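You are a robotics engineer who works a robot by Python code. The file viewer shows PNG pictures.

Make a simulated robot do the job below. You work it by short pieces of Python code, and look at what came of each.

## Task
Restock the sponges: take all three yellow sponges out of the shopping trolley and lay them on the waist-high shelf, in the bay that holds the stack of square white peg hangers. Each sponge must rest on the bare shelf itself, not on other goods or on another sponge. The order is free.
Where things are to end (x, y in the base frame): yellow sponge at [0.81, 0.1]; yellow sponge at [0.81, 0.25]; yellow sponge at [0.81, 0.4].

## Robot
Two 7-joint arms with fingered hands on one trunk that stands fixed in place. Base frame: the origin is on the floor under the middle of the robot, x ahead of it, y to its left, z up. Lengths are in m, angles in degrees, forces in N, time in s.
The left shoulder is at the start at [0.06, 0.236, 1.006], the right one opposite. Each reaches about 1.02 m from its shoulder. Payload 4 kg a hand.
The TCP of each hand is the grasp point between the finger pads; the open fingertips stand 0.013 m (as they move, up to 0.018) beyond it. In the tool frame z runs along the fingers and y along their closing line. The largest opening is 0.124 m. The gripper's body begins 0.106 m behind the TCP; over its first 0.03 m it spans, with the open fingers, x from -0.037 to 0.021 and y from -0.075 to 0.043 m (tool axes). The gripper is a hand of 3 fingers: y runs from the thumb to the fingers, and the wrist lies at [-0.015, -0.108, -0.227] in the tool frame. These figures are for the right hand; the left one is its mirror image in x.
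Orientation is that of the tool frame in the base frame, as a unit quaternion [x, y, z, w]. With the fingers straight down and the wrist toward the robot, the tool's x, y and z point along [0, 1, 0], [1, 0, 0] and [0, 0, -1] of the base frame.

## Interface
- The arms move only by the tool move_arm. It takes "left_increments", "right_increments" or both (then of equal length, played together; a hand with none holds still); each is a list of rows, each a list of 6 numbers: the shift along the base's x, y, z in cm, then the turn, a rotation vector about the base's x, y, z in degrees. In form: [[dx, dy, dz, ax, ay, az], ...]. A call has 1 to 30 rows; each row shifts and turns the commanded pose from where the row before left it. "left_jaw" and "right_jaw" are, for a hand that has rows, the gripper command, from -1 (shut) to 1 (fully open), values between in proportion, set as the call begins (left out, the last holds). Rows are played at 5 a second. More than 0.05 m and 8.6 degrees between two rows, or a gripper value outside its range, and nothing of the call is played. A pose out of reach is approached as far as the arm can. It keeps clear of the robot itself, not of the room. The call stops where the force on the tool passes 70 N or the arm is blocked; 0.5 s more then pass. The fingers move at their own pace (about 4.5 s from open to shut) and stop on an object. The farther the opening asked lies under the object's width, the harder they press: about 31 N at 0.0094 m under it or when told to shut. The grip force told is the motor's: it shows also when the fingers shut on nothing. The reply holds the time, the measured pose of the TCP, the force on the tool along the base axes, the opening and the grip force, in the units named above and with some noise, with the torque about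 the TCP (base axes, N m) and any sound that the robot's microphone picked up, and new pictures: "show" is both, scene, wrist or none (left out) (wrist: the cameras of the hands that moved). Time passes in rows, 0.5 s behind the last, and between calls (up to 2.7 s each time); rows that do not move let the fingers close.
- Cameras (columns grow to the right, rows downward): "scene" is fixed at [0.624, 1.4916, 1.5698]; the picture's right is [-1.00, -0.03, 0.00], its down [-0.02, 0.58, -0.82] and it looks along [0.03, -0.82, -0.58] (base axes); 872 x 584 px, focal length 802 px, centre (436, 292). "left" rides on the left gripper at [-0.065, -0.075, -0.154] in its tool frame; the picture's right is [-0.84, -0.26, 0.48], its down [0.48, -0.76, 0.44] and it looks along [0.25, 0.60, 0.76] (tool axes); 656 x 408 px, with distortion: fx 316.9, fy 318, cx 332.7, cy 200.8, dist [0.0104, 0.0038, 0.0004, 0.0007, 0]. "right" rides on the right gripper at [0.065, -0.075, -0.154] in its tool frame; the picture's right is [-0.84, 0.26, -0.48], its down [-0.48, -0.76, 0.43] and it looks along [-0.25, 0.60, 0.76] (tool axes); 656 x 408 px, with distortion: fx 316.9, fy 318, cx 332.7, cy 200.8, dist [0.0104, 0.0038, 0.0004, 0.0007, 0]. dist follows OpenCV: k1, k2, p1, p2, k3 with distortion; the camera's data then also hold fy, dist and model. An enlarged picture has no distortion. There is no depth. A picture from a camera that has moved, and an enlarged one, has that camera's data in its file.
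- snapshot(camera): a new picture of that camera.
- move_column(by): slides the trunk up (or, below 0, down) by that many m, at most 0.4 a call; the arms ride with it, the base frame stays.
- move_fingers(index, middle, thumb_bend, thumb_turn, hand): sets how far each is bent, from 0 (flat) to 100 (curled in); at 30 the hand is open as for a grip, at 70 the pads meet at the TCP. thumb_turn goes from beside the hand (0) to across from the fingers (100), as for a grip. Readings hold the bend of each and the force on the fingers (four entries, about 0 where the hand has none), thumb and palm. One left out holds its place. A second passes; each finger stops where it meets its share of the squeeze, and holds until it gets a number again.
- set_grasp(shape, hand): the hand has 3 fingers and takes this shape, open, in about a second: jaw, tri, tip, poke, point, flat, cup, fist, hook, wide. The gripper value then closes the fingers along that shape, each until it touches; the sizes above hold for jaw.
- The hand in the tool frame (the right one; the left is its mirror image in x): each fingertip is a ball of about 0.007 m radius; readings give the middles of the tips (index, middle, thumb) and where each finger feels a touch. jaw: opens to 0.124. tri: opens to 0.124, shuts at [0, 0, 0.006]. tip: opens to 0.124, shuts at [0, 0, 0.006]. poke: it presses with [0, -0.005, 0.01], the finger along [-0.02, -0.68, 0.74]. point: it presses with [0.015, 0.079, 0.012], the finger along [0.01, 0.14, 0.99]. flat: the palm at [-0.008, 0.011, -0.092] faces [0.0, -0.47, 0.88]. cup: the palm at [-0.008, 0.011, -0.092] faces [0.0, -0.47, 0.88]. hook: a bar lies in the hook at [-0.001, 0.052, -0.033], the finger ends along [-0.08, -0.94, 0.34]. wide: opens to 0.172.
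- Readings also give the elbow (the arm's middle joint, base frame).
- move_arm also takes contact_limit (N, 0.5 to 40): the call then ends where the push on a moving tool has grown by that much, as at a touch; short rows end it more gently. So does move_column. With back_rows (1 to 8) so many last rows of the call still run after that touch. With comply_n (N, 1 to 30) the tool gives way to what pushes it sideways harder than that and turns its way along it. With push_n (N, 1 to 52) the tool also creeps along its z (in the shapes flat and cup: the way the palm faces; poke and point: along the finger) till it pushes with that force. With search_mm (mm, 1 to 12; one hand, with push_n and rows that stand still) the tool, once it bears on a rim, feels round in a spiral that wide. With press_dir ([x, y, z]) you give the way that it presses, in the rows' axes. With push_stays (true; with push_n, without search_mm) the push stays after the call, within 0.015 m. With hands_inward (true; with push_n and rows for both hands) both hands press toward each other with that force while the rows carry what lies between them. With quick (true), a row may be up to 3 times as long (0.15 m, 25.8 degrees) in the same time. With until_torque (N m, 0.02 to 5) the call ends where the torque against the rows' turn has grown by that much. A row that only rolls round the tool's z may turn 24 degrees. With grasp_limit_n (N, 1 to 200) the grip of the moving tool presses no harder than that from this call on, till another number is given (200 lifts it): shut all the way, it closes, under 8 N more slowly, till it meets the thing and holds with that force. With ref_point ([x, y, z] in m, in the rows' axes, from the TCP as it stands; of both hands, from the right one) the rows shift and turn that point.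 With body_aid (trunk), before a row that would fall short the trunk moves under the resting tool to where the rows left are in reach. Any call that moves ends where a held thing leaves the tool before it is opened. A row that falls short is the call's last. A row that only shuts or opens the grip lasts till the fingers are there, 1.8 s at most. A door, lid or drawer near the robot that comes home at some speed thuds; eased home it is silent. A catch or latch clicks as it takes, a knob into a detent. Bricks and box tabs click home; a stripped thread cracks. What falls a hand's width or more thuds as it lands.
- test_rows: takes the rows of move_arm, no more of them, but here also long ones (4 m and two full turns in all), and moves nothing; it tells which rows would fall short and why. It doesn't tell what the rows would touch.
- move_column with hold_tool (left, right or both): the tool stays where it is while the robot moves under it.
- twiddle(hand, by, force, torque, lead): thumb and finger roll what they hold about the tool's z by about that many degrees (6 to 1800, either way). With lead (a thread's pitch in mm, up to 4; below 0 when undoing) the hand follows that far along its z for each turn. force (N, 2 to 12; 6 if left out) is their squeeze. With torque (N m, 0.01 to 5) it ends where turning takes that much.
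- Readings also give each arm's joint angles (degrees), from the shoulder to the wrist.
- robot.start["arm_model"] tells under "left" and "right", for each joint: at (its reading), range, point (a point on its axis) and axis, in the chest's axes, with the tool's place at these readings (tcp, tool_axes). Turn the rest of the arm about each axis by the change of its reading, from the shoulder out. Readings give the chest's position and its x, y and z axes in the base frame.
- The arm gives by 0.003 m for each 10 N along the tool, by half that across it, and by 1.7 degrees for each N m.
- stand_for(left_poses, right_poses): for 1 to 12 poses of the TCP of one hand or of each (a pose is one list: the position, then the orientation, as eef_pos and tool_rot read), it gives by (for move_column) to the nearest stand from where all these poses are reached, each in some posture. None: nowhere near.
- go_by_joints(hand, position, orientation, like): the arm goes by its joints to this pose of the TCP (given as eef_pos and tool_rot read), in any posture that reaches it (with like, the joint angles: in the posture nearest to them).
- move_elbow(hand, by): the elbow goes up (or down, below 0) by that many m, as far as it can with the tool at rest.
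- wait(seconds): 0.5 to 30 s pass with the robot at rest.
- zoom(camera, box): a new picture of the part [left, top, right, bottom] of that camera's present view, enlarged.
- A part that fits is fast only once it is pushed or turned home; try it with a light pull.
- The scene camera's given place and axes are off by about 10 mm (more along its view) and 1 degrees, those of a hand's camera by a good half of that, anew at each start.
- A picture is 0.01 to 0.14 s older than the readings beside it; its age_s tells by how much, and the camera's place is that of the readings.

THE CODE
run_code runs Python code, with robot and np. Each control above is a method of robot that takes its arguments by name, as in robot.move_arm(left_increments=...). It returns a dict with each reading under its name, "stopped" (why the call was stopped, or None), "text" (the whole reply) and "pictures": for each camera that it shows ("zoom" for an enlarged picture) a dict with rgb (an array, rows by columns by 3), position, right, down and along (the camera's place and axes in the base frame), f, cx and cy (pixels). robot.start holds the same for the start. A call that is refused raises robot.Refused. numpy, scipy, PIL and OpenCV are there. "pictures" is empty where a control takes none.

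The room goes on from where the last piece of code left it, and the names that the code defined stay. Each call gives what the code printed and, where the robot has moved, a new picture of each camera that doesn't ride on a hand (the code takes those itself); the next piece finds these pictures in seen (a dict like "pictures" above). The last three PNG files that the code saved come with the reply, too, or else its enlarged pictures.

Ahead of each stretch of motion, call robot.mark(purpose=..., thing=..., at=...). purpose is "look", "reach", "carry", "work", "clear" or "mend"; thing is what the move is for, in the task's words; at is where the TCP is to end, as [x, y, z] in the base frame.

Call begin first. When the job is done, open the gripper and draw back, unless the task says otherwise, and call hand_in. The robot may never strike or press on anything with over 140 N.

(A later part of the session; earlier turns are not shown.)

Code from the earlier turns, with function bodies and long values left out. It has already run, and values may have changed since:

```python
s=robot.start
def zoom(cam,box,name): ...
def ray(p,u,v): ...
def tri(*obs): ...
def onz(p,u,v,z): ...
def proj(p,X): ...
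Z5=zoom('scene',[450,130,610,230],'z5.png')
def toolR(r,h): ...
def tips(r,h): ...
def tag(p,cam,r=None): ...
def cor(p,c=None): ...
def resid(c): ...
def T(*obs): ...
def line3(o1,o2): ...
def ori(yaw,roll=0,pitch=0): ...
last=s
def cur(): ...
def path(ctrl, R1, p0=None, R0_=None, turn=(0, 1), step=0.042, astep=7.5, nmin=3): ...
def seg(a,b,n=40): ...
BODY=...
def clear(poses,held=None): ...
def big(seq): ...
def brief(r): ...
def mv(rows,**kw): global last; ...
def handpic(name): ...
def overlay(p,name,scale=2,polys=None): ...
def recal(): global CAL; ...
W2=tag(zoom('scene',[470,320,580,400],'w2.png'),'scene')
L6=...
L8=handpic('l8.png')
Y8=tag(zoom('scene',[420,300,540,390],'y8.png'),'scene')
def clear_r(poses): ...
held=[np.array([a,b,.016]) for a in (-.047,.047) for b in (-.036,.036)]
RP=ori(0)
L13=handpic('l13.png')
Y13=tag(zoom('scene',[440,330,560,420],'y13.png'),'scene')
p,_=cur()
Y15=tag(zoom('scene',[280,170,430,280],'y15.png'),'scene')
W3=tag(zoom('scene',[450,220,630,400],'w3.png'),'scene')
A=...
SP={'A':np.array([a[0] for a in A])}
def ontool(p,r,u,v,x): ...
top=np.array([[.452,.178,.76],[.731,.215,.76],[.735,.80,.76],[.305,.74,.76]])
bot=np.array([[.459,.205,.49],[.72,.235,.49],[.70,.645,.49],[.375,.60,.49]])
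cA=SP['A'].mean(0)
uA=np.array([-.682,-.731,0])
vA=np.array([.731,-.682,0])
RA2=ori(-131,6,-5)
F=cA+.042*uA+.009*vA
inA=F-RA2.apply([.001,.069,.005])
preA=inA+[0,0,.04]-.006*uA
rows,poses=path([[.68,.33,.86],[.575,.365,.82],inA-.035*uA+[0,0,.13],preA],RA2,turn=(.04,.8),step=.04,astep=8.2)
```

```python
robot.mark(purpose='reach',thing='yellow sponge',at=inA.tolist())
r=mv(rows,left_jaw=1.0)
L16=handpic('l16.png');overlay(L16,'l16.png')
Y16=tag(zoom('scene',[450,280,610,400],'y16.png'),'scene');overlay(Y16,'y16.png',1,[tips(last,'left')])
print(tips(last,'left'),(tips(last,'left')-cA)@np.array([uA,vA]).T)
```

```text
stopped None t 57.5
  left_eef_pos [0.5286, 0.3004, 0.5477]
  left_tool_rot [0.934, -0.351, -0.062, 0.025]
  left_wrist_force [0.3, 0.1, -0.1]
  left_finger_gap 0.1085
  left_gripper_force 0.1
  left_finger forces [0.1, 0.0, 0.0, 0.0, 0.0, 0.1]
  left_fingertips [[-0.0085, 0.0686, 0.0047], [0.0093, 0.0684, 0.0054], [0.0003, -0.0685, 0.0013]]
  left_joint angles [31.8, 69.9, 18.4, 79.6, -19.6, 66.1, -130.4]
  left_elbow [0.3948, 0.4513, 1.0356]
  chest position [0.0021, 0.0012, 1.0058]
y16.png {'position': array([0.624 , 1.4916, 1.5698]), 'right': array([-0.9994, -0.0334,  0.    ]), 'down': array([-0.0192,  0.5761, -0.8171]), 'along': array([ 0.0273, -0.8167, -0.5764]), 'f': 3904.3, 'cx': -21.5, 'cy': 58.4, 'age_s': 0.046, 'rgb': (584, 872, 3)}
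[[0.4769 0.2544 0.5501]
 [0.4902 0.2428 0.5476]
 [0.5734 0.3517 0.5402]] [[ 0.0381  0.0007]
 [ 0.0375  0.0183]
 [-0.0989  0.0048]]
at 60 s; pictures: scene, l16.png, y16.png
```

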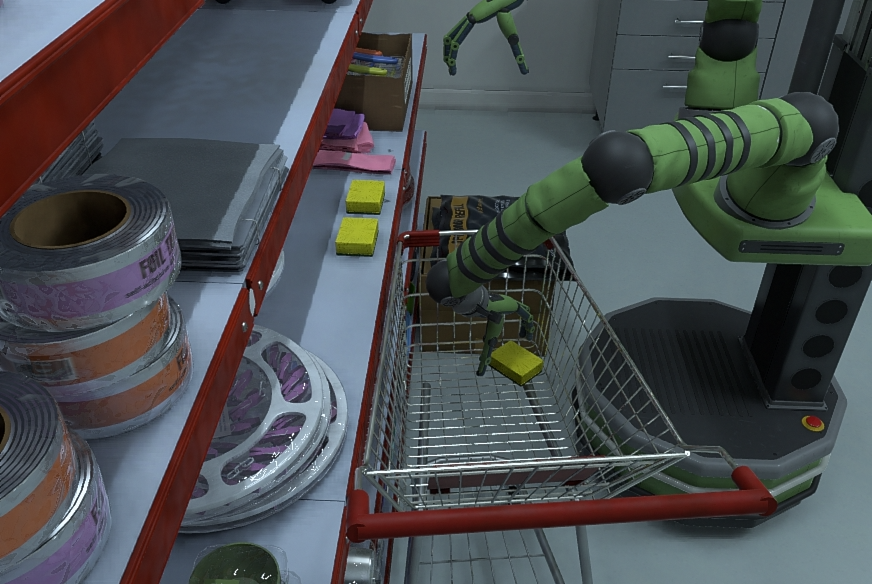

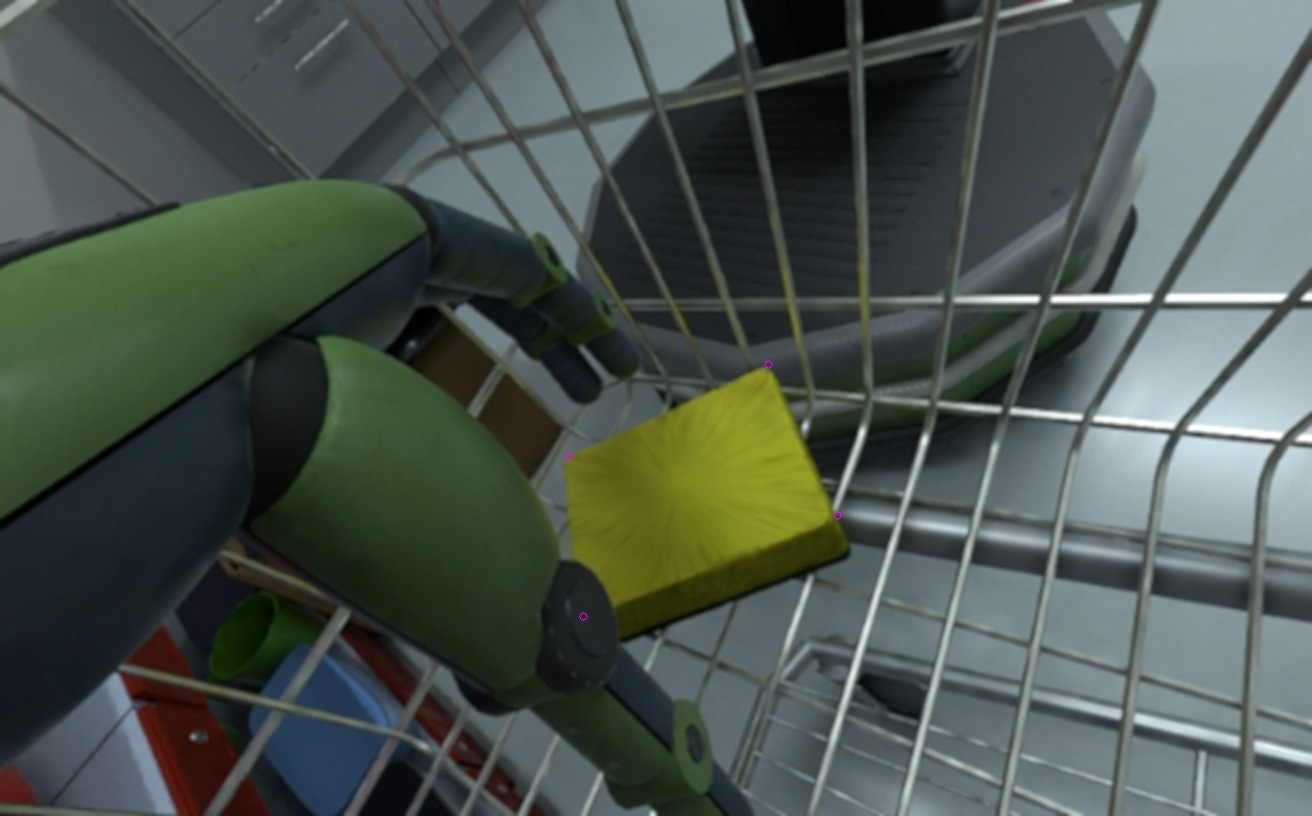

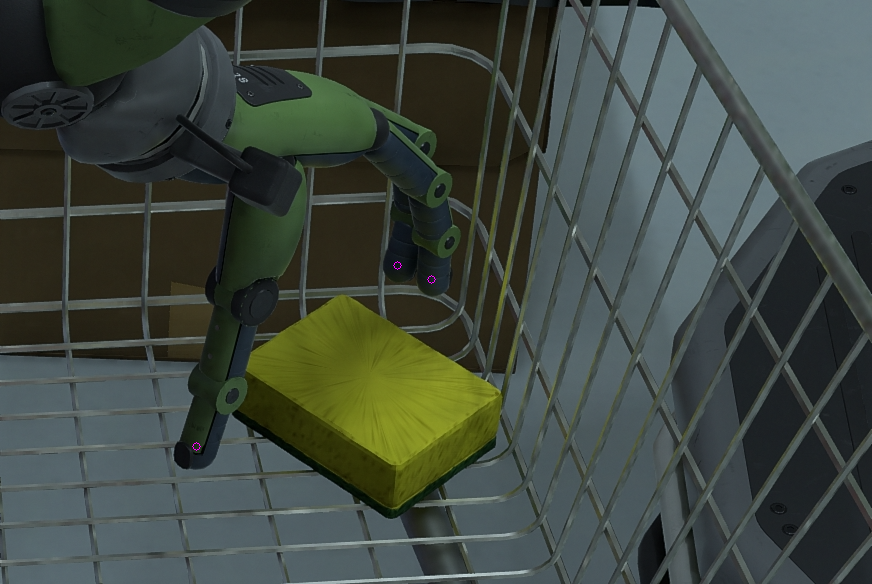

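```python
RA3=ori(-132,3,-1)
F=cA+.044*uA+.009*vA;F[2]=.5005
gA=F-RA3.apply([.001,.0685,.005]);print(gA)
rows,poses=path([gA+[0,0,.028],gA],RA3,turn=(.2,1),step=.009)
c=clear(poses);print(len(rows),c)
if min(v[0] for v in c.values())>.003:
    robot.mark(purpose='reach',thing='yellow sponge',at=gA.tolist())
    r=mv(rows,contact_limit=3)
    L17=handpic('l17.png');overlay(L17,'l17.png')
    Y17=tag(zoom('scene',[450,290,610,410],'y17.png'),'scene');overlay(Y17,'y17.png',1)
    print(tips(last,'left'),(tips(last,'left')-cA)@np.array([uA,vA]).T,last['left_bend'])
```

```text
[0.5243 0.2958 0.5043]
8 {'wrist': (0.045, 0.29), 'flange': (0.078, 0.353), 'cam': (0.101, 0.414), 'palm': (0.059, 0.429), 'knuckle': (0.038, 0.47), 'pip_i': (0.005, 0.546), 'pip_m': (0.011, 0.534), 'dip_i': (0.004, 0.578), 'dip_m': (0.013, 0.57), 'tip': (0.015, 0.588), 'thumb': (0.12, 0.554)}
stopped None t 62.9
  left_eef_pos [0.5247, 0.2971, 0.5052]
  left_tool_rot [0.933, -0.358, -0.029, -0.002]
  left_wrist_force [0.2, 0.8, 0.4]
  left_finger_gap 0.1085
  left_gripper_force 0.0
  left_finger forces [0.1, 0.0, 0.0, 0.1, 0.0, 0.0]
  left_fingertips [[-0.0085, 0.0686, 0.0047], [0.0093, 0.0684, 0.0054], [0.0003, -0.0685, 0.0013]]
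  left_joint angles [32.2, 72.4, 17.1, 81.3, -22.9, 58.0, -131.5]
  left_elbow [0.3965, 0.4496, 1.0158]
  chest position [0.002, 0.0012, 1.0058]
y17.png {'position': array([0.624 , 1.4916, 1.5698]), 'right': array([-0.9994, -0.0334,  0.    ]), 'down': array([-0.0192,  0.5761, -0.8171]), 'along': array([ 0.0273, -0.8167, -0.5764]), 'f': 3904.3, 'cx': -21.5, 'cy': 9.7, 'age_s': 0.072, 'rgb': (584, 872, 3)}
[[0.4723 0.2519 0.5021]
 [0.4856 0.2402 0.5005]
 [0.5706 0.3479 0.5027]] [[ 0.043  -0.001 ]
 [ 0.0425  0.0167]
 [-0.0942  0.0055]] [30.0, 30.0, 39.0, 98.0]
at 66 s; pictures: scene, l17.png, y17.png
```

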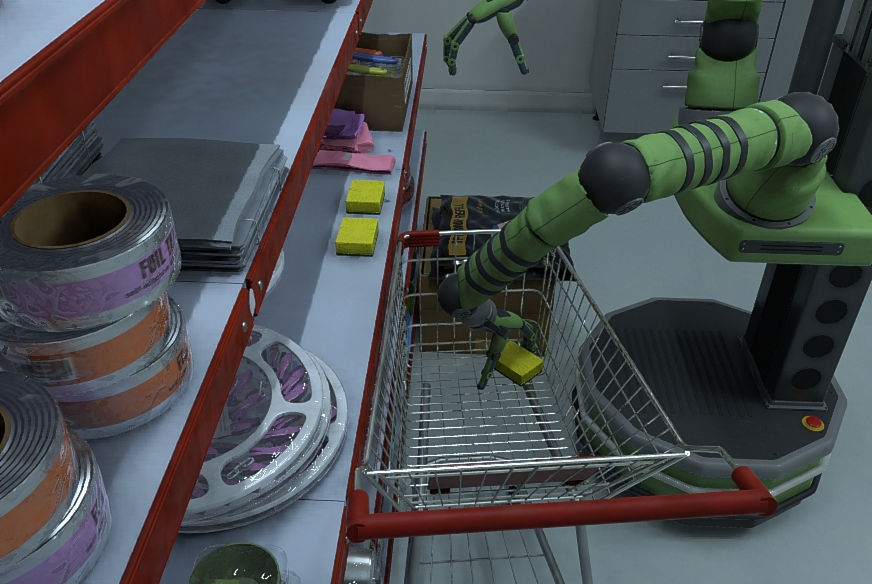

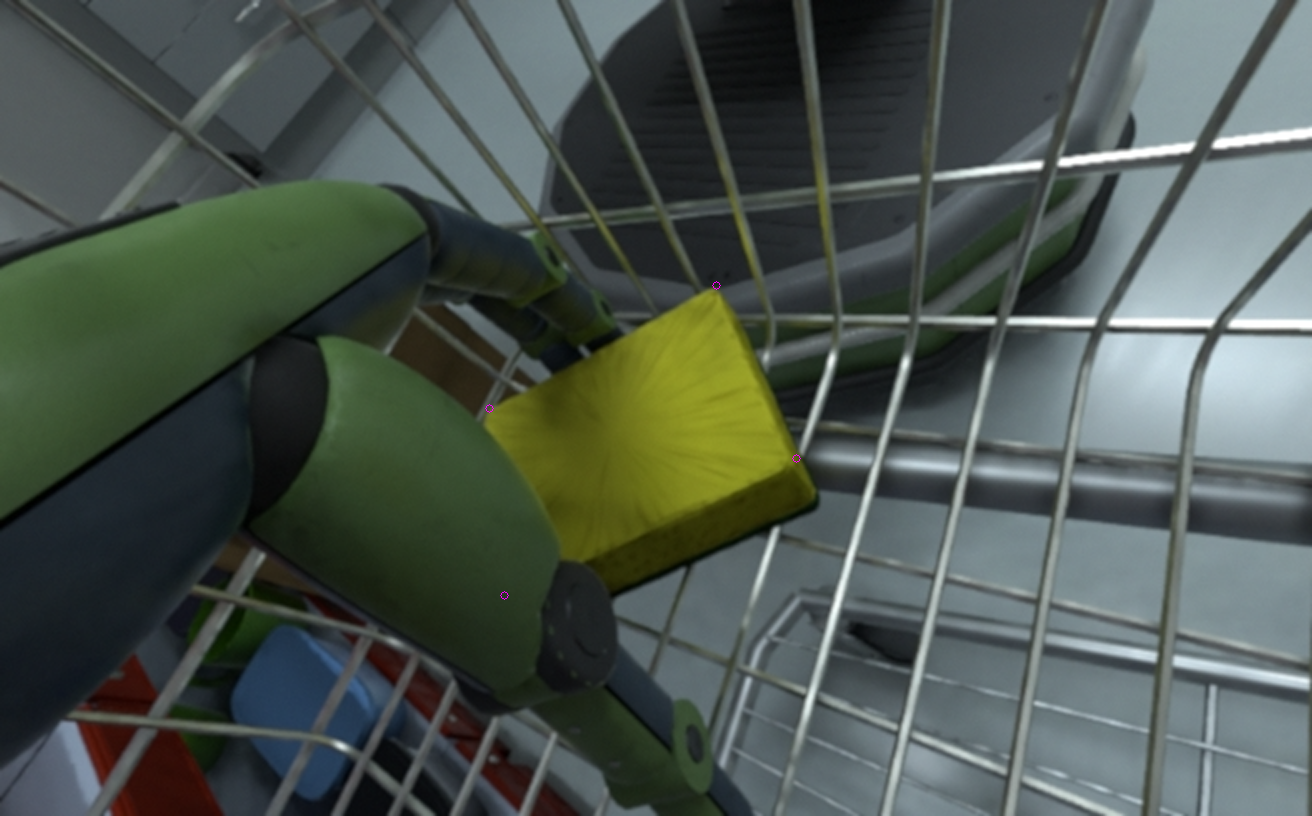

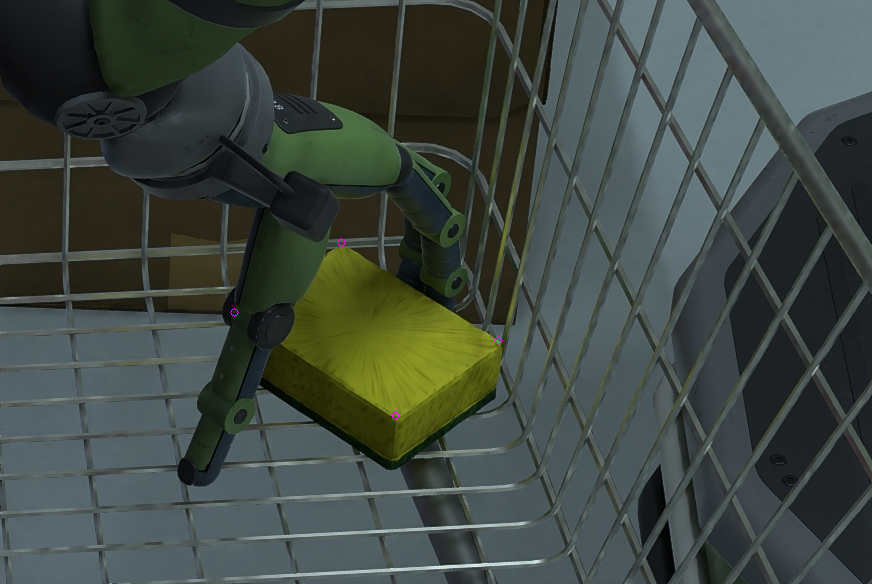

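```python
p,Rc=cur()
RA4=ori(-133,0,0)
rows,poses=path([p-.004*uA-.005*vA+[0,0,-.0012]],RA4,step=.01,nmin=7)
r=mv(rows+[[0]*6]*4,left_jaw=-0.19)
print(r['left_bend'])
L18=handpic('l18.png')
Y18=tag(zoom('scene',[450,310,570,400],'y18.png'),'scene')
```

```text
stopped None t 70.3
  left_eef_pos [0.5219, 0.305, 0.5052]
  left_tool_rot [0.932, -0.363, 0.0, -0.001]
  left_wrist_force [0.0, -0.3, 2.4]
  left_finger_gap 0.0499
  left_gripper_force 5.1
  left_finger forces [0.0, 0.0, 0.0, 0.0, 0.7, 0.0]
  left_fingertips [[-0.0079, 0.027, 0.0043], [0.0082, 0.0289, 0.0042], [0.0004, -0.0366, 0.007]]
  left_joint angles [34.3, 71.0, 17.8, 84.0, -23.8, 54.8, -134.0]
  left_elbow [0.39, 0.464, 1.0257]
  chest position [0.0019, 0.0012, 1.0058]
  >> left_touch: [-, -, [-0.0004, -0.0367, 0.0138]]
[58.0, 56.0, 52.0, 100.0]
y18.png {'position': array([0.624 , 1.4916, 1.5698]), 'right': array([-0.9994, -0.0334,  0.    ]), 'down': array([-0.0192,  0.5761, -0.8171]), 'along': array([ 0.0273, -0.8167, -0.5764]), 'f': 5205.8, 'cx': -44.2, 'cy': -116.8, 'age_s': 0.096, 'rgb': (584, 872, 3)}
at 70 s; pictures: scene, l18.png, y18.png
```

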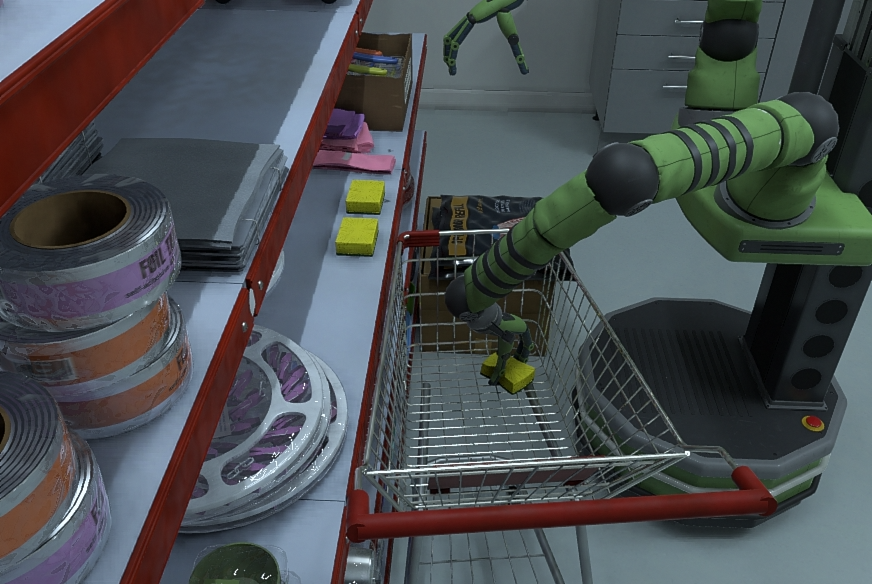

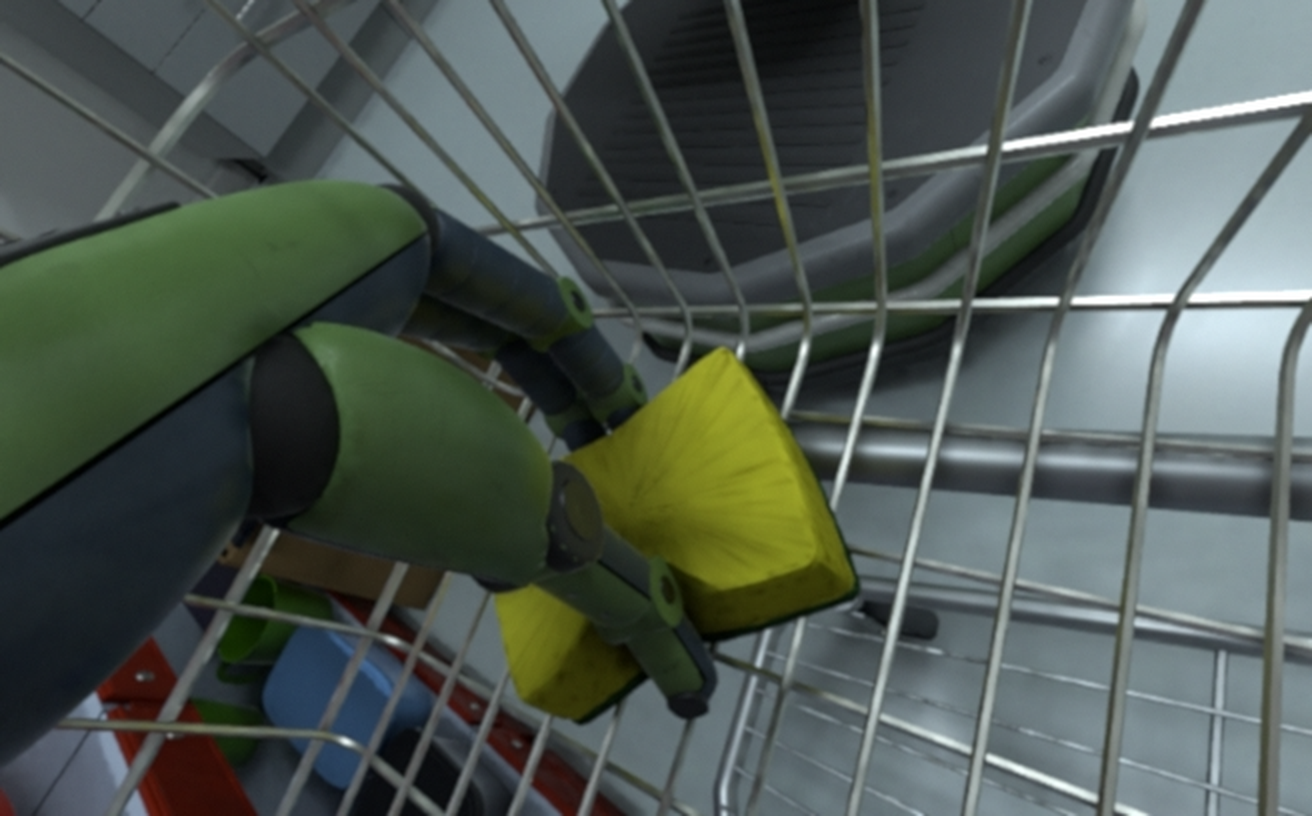

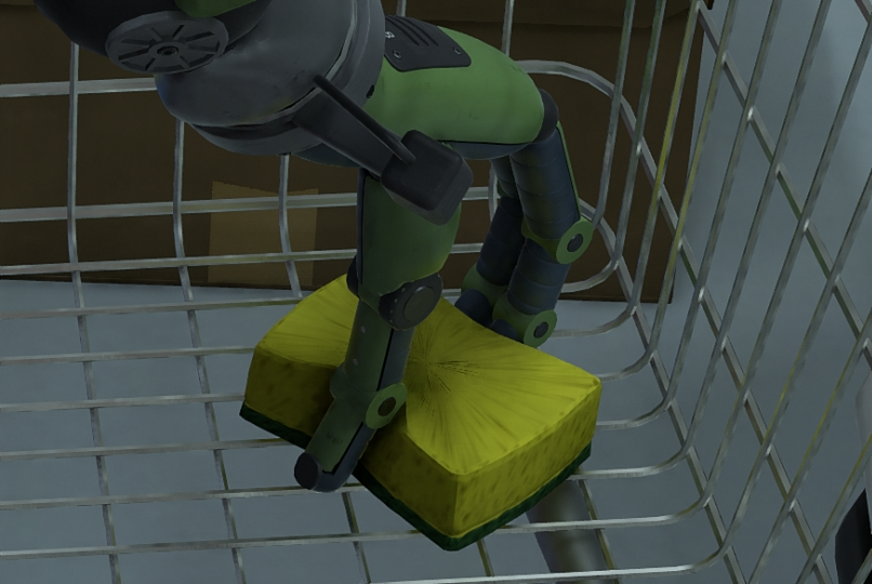

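```python
for k in ('pip_i','pip_m','dip_i','dip_m'): BODY.pop(k)
BODY['pip']=([0,.062,-.046],.02);BODY['tip']=([0,.03,.005],.012);BODY['thumb']=([0,-.037,.007],.009)
robot.mark(purpose='carry',thing='yellow sponge',at=[.808,.403,.776])
rows,poses=path([[.524,.308,.55],[.54,.335,.615]],ori(-118),turn=(.2,1),step=.03)
print(clear(poses,held))
r=mv(rows)
L19=handpic('l19.png')
Y19=tag(zoom('scene',[440,280,560,370],'y19.png'),'scene')
```

```text
{'wrist': (0.078, 0.253), 'flange': (0.094, 0.307), 'cam': (0.094, 0.387), 'palm': (0.067, 0.378), 'knuckle': (0.033, 0.417), 'tip': (0.046, 0.514), 'thumb': (0.104, 0.501), 'pip': (0.015, 0.474), 'sp0': (0.084, 0.541), 'sp1': (0.026, 0.561), 'sp2': (0.08, 0.497), 'sp3': (0.033, 0.514)}
stopped None t 72.4
  left_eef_pos [0.5403, 0.3342, 0.6132]
  left_tool_rot [0.969, -0.246, 0.001, 0.0]
  left_wrist_force [0.2, 0.5, -2.0]
  left_finger_gap 0.0514
  left_gripper_force 3.4
  left_finger forces [0.0, 0.0, 0.1, 0.0, 0.0, 0.1]
  left_fingertips [[-0.0087, 0.0292, 0.0047], [0.0084, 0.0291, 0.0051], [0.0001, -0.0395, 0.0063]]
  left_joint angles [37.2, 57.4, 20.6, 90.7, -14.2, 55.7, -127.7]
  left_elbow [0.3517, 0.49, 1.1068]
  chest position [0.0019, 0.0014, 1.0055]
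y19.png {'position': array([0.624 , 1.4916, 1.5698]), 'right': array([-0.9994, -0.0334,  0.    ]), 'down': array([-0.0192,  0.5761, -0.8171]), 'along': array([ 0.0273, -0.8167, -0.5764]), 'f': 5205.8, 'cx': 20.7, 'cy': 77.9, 'age_s': 0.088, 'rgb': (584, 872, 3)}
at 72 s; pictures: scene, l19.png, y19.png
```

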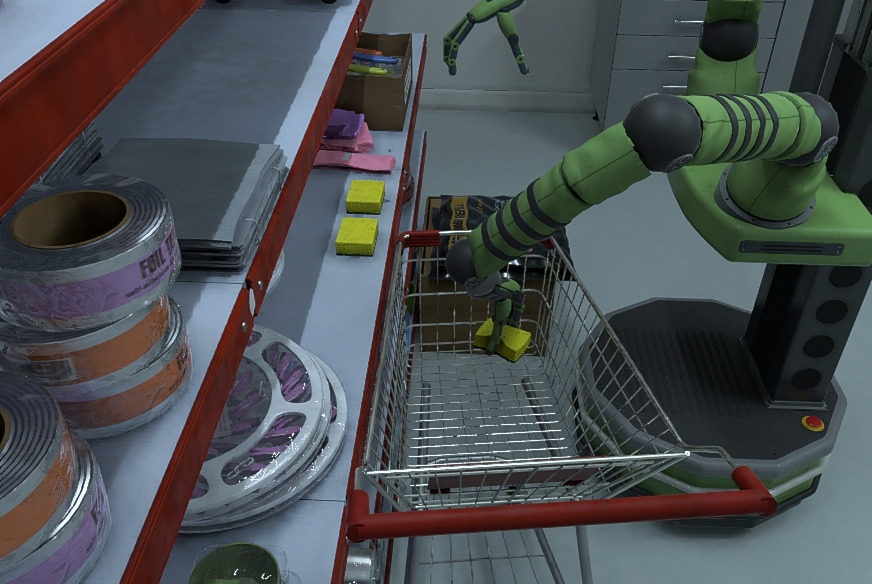

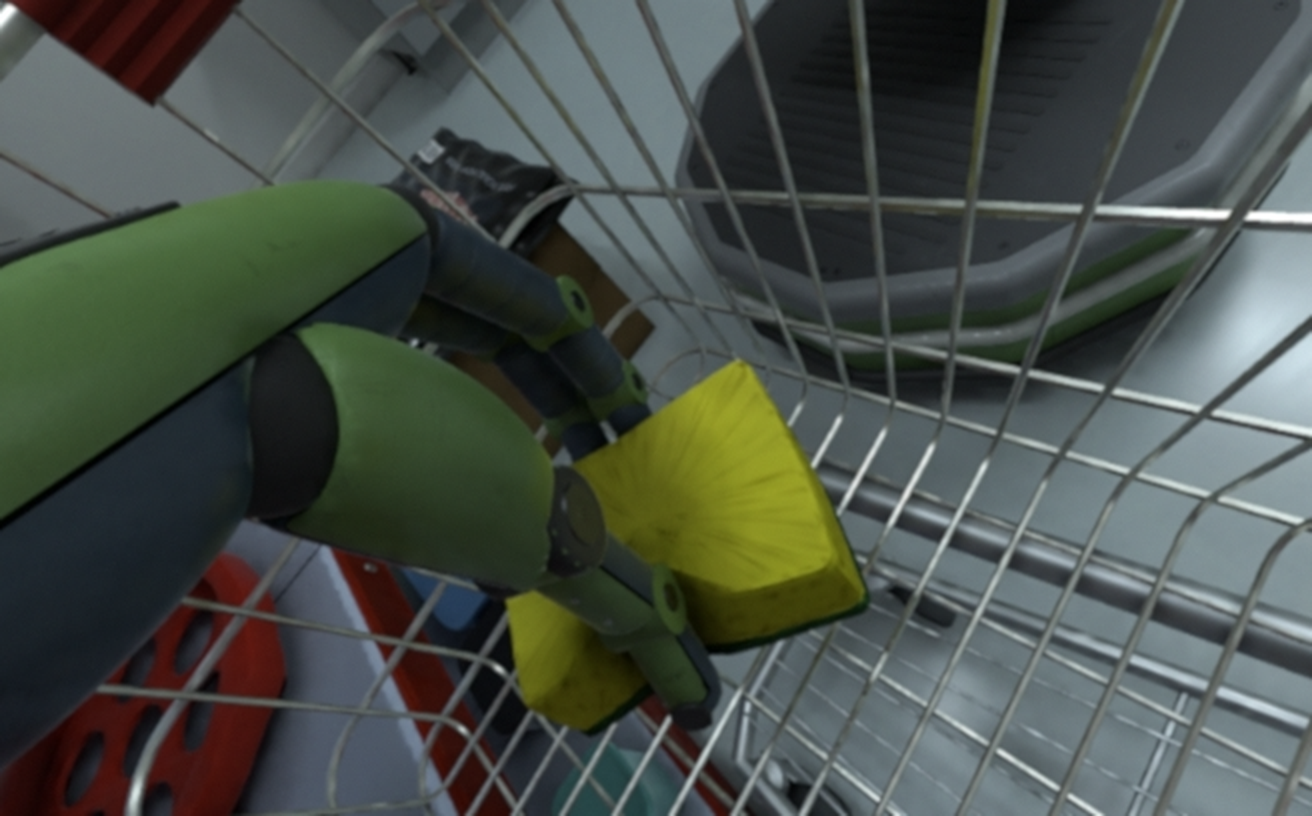

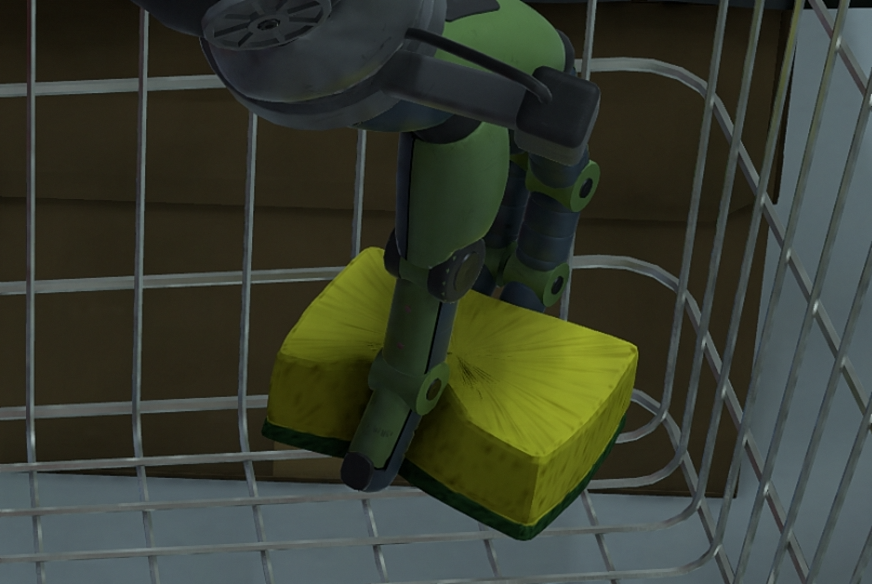

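```python
def intool(p,X):
    Rm=p['Rt'];tcp=p['position']-Rm@np.array([-.065,-.075,-.154]);return Rm.T@(X-tcp)
for n,Y,Lp,pts in (('before',Y18,L18,[((601,378),(724,347)),((457,474),(812,556)),((450,550),(860,594))]),
                    ('after',Y19,L19,[((638,346),(740,359)),((537,459),(828,560)),((528,540),(869,605)),((375,246),None)]),
                    ('second',Y13,L13,[((555,213),(708,354)),((590,361),(789,560)),((590,442),(831,600))]),
                    ('first',Y8,L8,[((547,176),(711,345)),((597,326),(797,560)),((594,402),(833,590))])):
    print(n,[ (intool(Lp,T((Y,*a),(Lp,b[0]/2,b[1]/2))[0])) for a,b in pts if b])
```

```text
before [array([-0.0449,  0.0357, -0.0114]), array([-0.0439, -0.0304, -0.0133]), array([-0.0464, -0.0342,  0.0133])]
after [array([-0.0476,  0.0335, -0.0086]), array([-0.0473, -0.0316, -0.0131]), array([-0.0483, -0.0364,  0.0129])]
second [array([-0.0412,  0.0312, -0.0177]), array([-0.0403, -0.031 , -0.0193]), array([-0.041 , -0.035 ,  0.0063])]
first [array([-0.0426,  0.0321, -0.0206]), array([-0.0409, -0.0306, -0.0163]), array([-0.0411, -0.0315,  0.0111])]
at 72 s; pictures: none, as the robot has not moved
```

```python
last=robot.wait(seconds=1.0);brief(last)
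L20=handpic('l20.png')
def ymask(p):
    a=p['rgb'].astype(int);return (a[...,0]>70)&(a[...,2]<.4*a[...,0])&(abs(a[...,0]-a[...,1])<18)
for p in (L19,L20):
    m=ymask(p);m[:,:355]=0;v,u=np.nonzero(m);print(m.sum(),u.mean(),v.mean(),v.min())
```

```text
stopped None t 73.4
  left_eef_pos [0.5403, 0.3342, 0.6132]
  left_tool_rot [0.969, -0.246, 0.001, 0.0]
  left_wrist_force [0.2, 0.3, -0.8]
  left_finger_gap 0.0509
  left_gripper_force 1.6
  left_finger forces [0.0, 0.0, 0.0, 0.0, 0.1, 0.0]
  left_fingertips [[-0.0079, 0.0272, 0.005], [0.0089, 0.0278, 0.005], [0.0001, -0.0395, 0.0063]]
  left_joint angles [37.2, 57.4, 20.6, 90.7, -14.3, 55.7, -127.7]
  left_elbow [0.3517, 0.49, 1.1068]
  chest position [0.0019, 0.0014, 1.0055]
5543 382.1562330867761 248.3931084250406 182
5686 382.75888146324303 249.5188181498417 181
at 73 s; pictures: scene, l20.png
```

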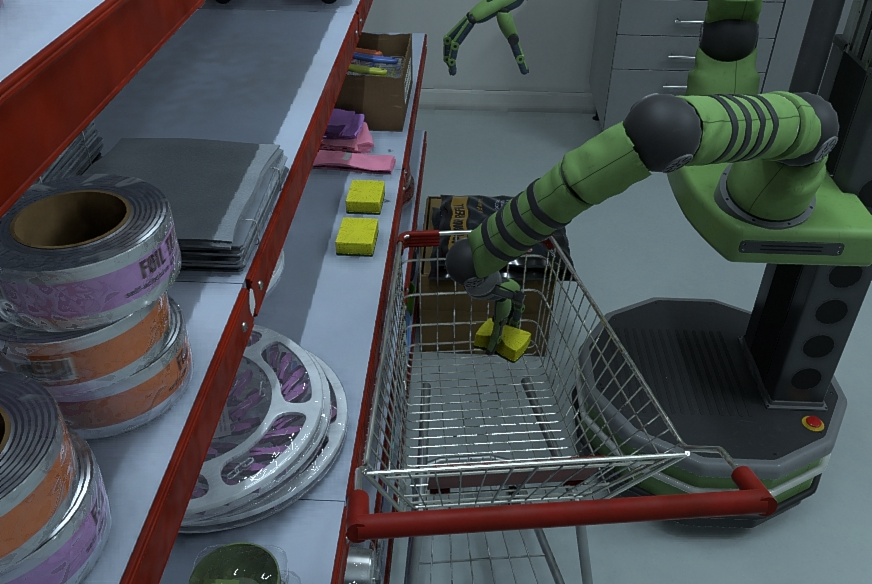

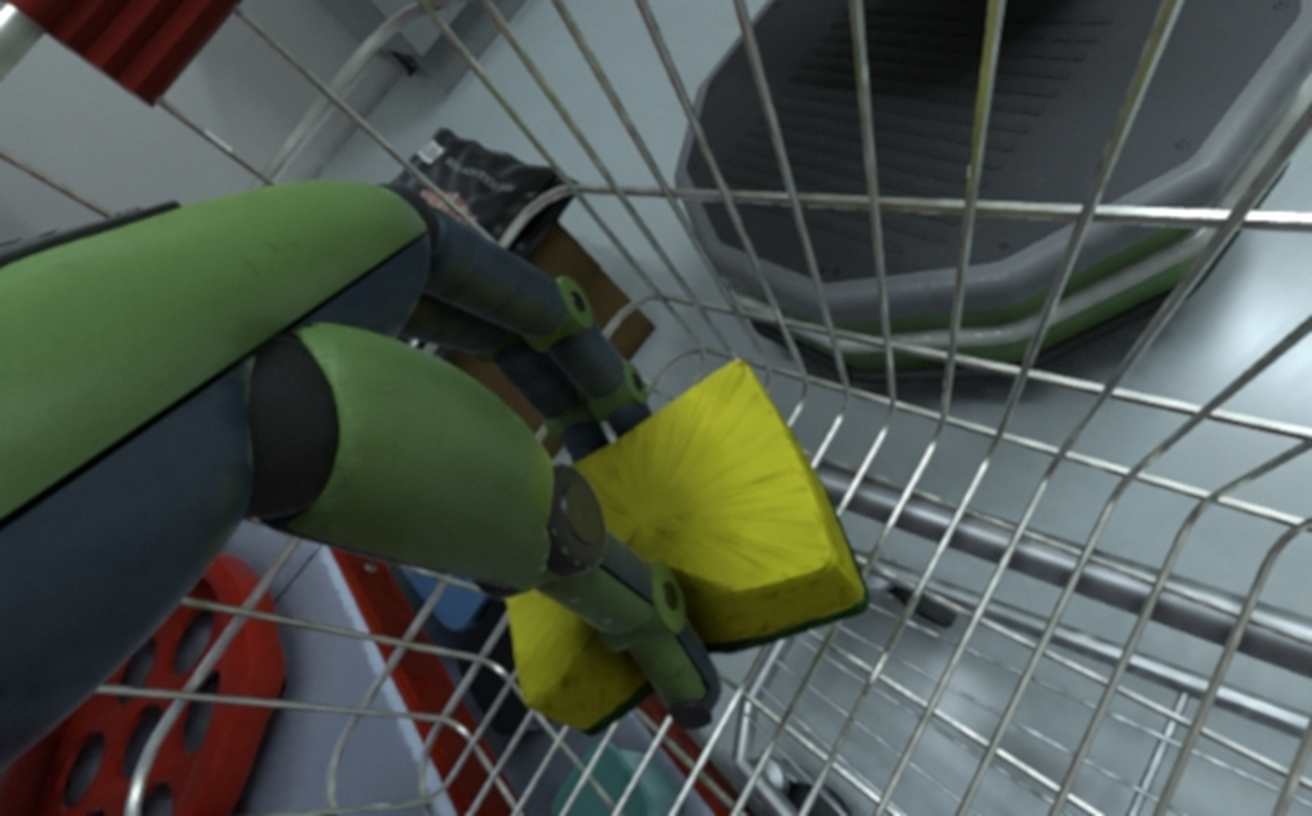

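```python
held=[np.array([a,b,.02]) for a in (-.05,.043) for b in (-.037,.036)]
robot.mark(purpose='carry',thing='yellow sponge',at=[.809,.403,.777])
r1_,poses=path([[.565,.375,.79],[.61,.39,.85],[.78,.403,.845],[.809,.403,.822],[.809,.403,.792]],RP,turn=(0,.85),step=.036)
rows=r1_+[[0,0,-.7,0,0,0],[0,0,-.5,0,0,0],[0,0,-.3,0,0,0]]
c=clear(poses,held);print(len(rows),c,clear_r(poses))
t=robot.test_rows(left_increments=rows)['text'];print(t)
if t.startswith('every row') and min(min(v) for v in c.values())>.025:
    r=mv(rows)
    L21=handpic('l21.png')
    Y21=tag(zoom('scene',[270,210,420,320],'y21.png'),'scene');overlay(Y21,'y21.png',1,[[[.81,.4,.788]]])
```

```text
24 {'wrist': (0.105, 0.082), 'flange': (0.105, 0.057), 'cam': (0.104, 0.094), 'palm': (0.098, 0.062), 'knuckle': (0.07, 0.074), 'tip': (0.07, 0.194), 'thumb': (0.038, 0.215), 'pip': (0.056, 0.131), 'sp0': (0.042, 0.236), 'sp1': (0.052, 0.22), 'sp2': (0.041, 0.236), 'sp3': (0.068, 0.219)} {'wrist': 0.323, 'flange': 0.343, 'cam': 0.299, 'palm': 0.347, 'knuckle': 0.324, 'tip': 0.379, 'thumb': 0.415, 'pip': 0.326}
every row is in reach
left fingertips at the last pose, as now bent (base frame): [[0.837, 0.395, 0.771], [0.837, 0.412, 0.771], [0.77, 0.403, 0.77]]
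stopped None t 78.8
  left_eef_pos [0.8092, 0.4027, 0.7767]
  left_tool_rot [0.707, 0.708, -0.001, 0.002]
  left_wrist_force [0.4, -0.1, 0.7]
  left_finger_gap 0.051
  left_gripper_force 2.0
  left_finger forces [0.1, 0.0, 0.1, 0.0, 0.0, 0.0]
  left_fingertips [[-0.0079, 0.0272, 0.005], [0.0078, 0.0288, 0.0058], [0.001, -0.0389, 0.0065]]
  left_joint angles [6.5, 50.3, -14.8, 72.9, 11.0, 17.1, -27.8]
  left_elbow [0.3852, 0.3551, 1.2016]
  chest position [0.0021, 0.0011, 1.0055]
y21.png {'position': array([0.624 , 1.4916, 1.5698]), 'right': array([-0.9994, -0.0334,  0.    ]), 'down': array([-0.0192,  0.5761, -0.8171]), 'along': array([ 0.0273, -0.8167, -0.5764]), 'f': 4259.3, 'cx': 919.1, 'cy': 435.3, 'age_s': 0.052, 'rgb': (584, 872, 3)}
at 79 s; pictures: scene, l21.png, y21.png
```

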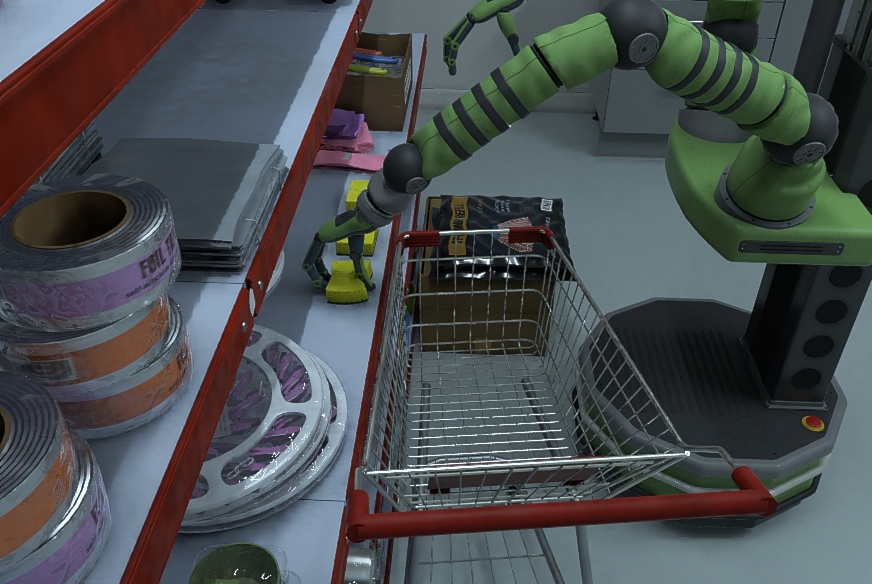

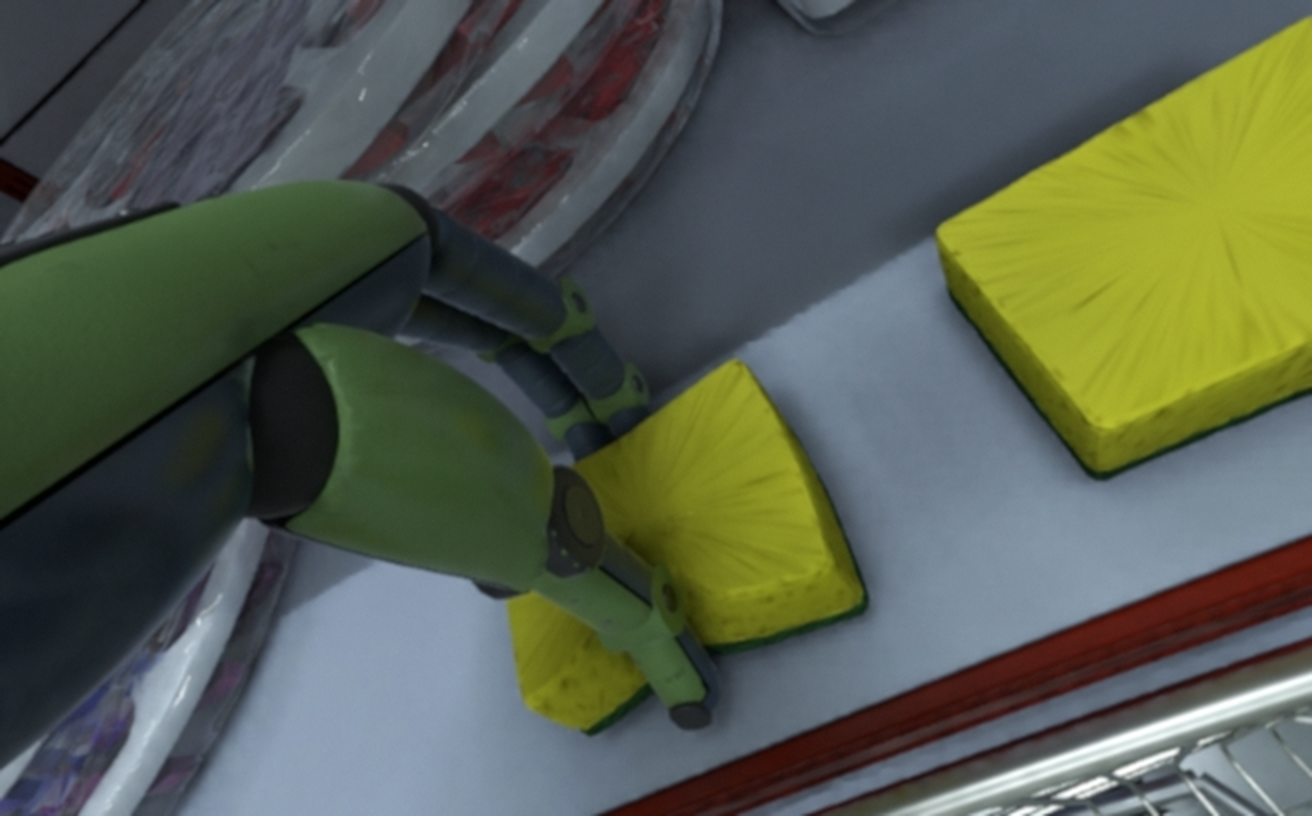

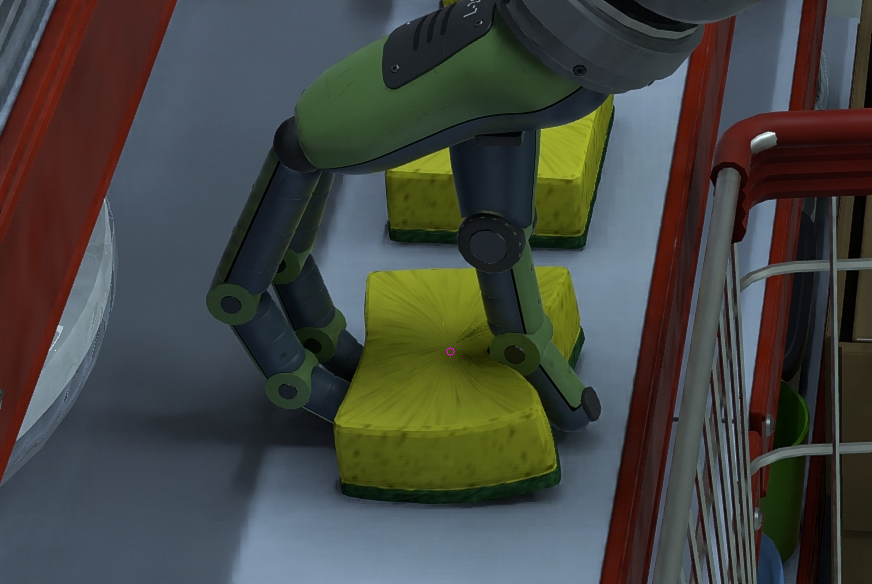

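```python
BODY['pip']=([0,.078,-.052],.02);BODY['tip']=([0,.06,.005],.012);BODY['thumb']=([0,-.06,.004],.009)
p,_=cur();end=[.62,.43,.93]
rows,poses=path([p+[0,0,.05],[.795,.405,.86],end],RP,step=.032)
print(len(rows),clear(poses),np.array([q for q,_ in poses[:5]]))
robot.mark(purpose='clear',thing='yellow sponge',at=end)
r=mv([[0]*6]*3+rows,left_jaw=0.72)
L22=handpic('l22.png')
Y22=tag(zoom('scene',[270,160,470,320],'y22.png'),'scene');overlay(Y22,'y22.png',1,[[[.81,y,.788] for y in (.1,.25,.4)]])
```

```text
11 {'wrist': (0.2, 0.082), 'flange': (0.143, 0.05), 'cam': (0.146, 0.085), 'palm': (0.117, 0.049), 'knuckle': (0.134, 0.05), 'tip': (0.12, 0.151), 'thumb': (0.012, 0.205), 'pip': (0.149, 0.083)} [[0.8092 0.4027 0.7767]
 [0.8091 0.4027 0.7874]
 [0.8083 0.4029 0.8086]
 [0.8033 0.4037 0.8401]
 [0.7795 0.4072 0.8599]]
stopped None t 83.1
  left_eef_pos [0.6203, 0.4301, 0.9271]
  left_tool_rot [0.707, 0.707, 0.001, -0.002]
  left_wrist_force [-0.1, -0.3, -0.2]
  left_finger_gap 0.1053
  left_gripper_force 0.0
  left_finger forces [0.1, 0.0, 0.0, 0.0, 0.0, 0.0]
  left_fingertips [[-0.0078, 0.062, 0.005], [0.0089, 0.0594, 0.0052], [0.0, -0.0611, 0.0042]]
  left_joint angles [-0.7, 15.4, -21.5, 107.3, 3.4, 17.0, -27.6]
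  left_elbow [0.2, 0.3767, 1.3559]
  chest position [0.0011, 0.0014, 1.005]
y22.png {'position': array([0.624 , 1.4916, 1.5698]), 'right': array([-0.9994, -0.0334,  0.    ]), 'down': array([-0.0192,  0.5761, -0.8171]), 'along': array([ 0.0273, -0.8167, -0.5764]), 'f': 2928.3, 'cx': 676.9, 'cy': 481.8, 'age_s': 0.105, 'rgb': (584, 872, 3)}
at 83 s; pictures: scene, l22.png, y22.png
```

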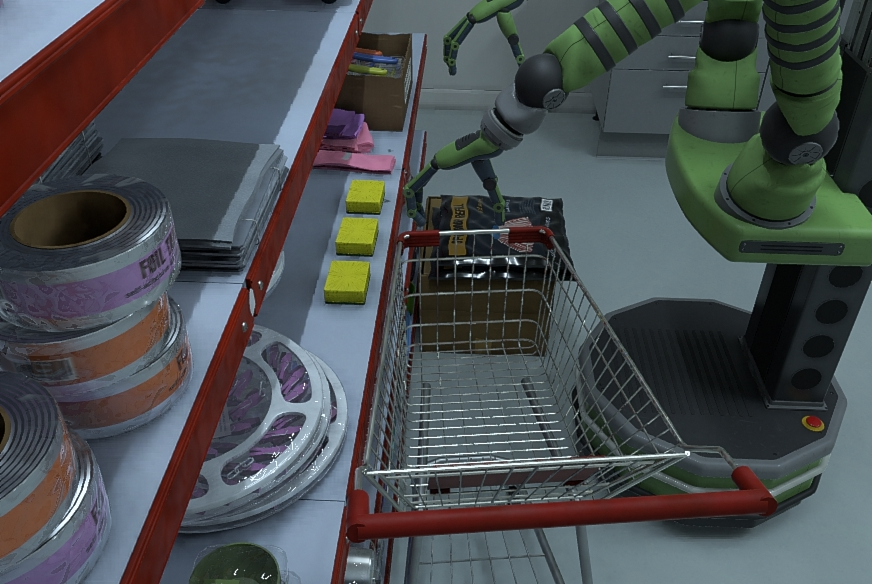

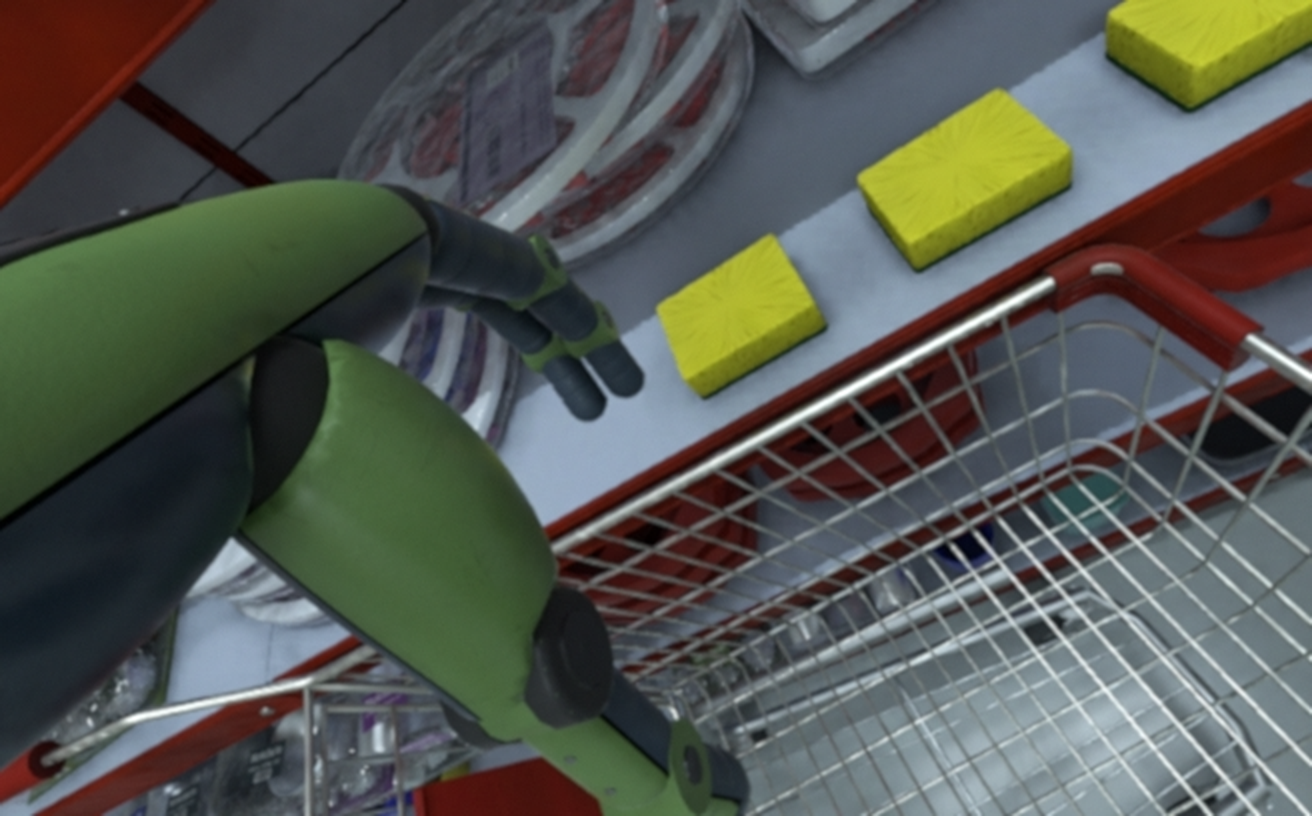

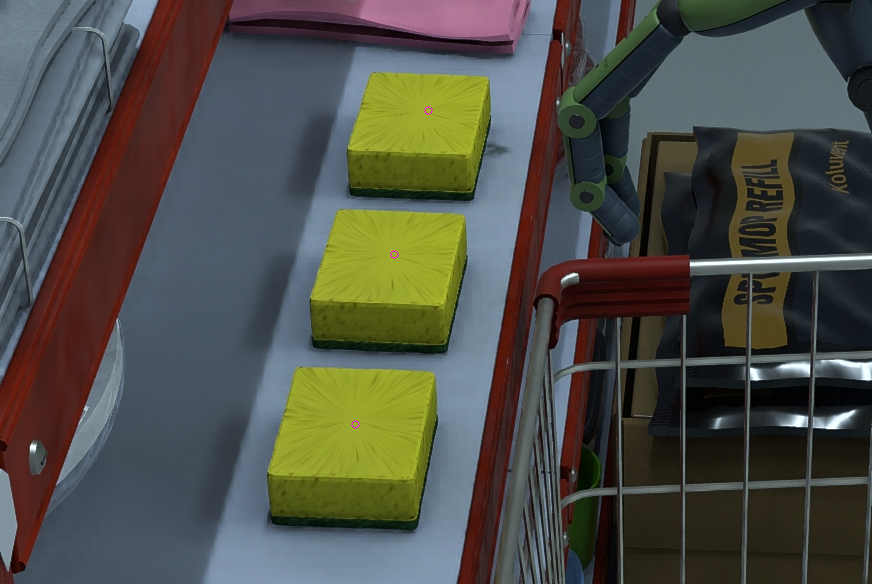

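```python
for q in ([(372,72),(490,76),(474,154),(347,150)],[(338,209),(467,214),(448,305),(310,300)],[(297,367),(436,372),(417,481),(267,474)]):
    print(np.mean([onz(cor(Y22),u,v,.788) for u,v in q],0))
```

```text
[0.8133 0.1027 0.788 ]
[0.8113 0.2519 0.788 ]
[0.8103 0.3987 0.788 ]
at 83 s; pictures: none, as the robot has not moved
```

Request:
hand_in()

```text
Handed in.
```

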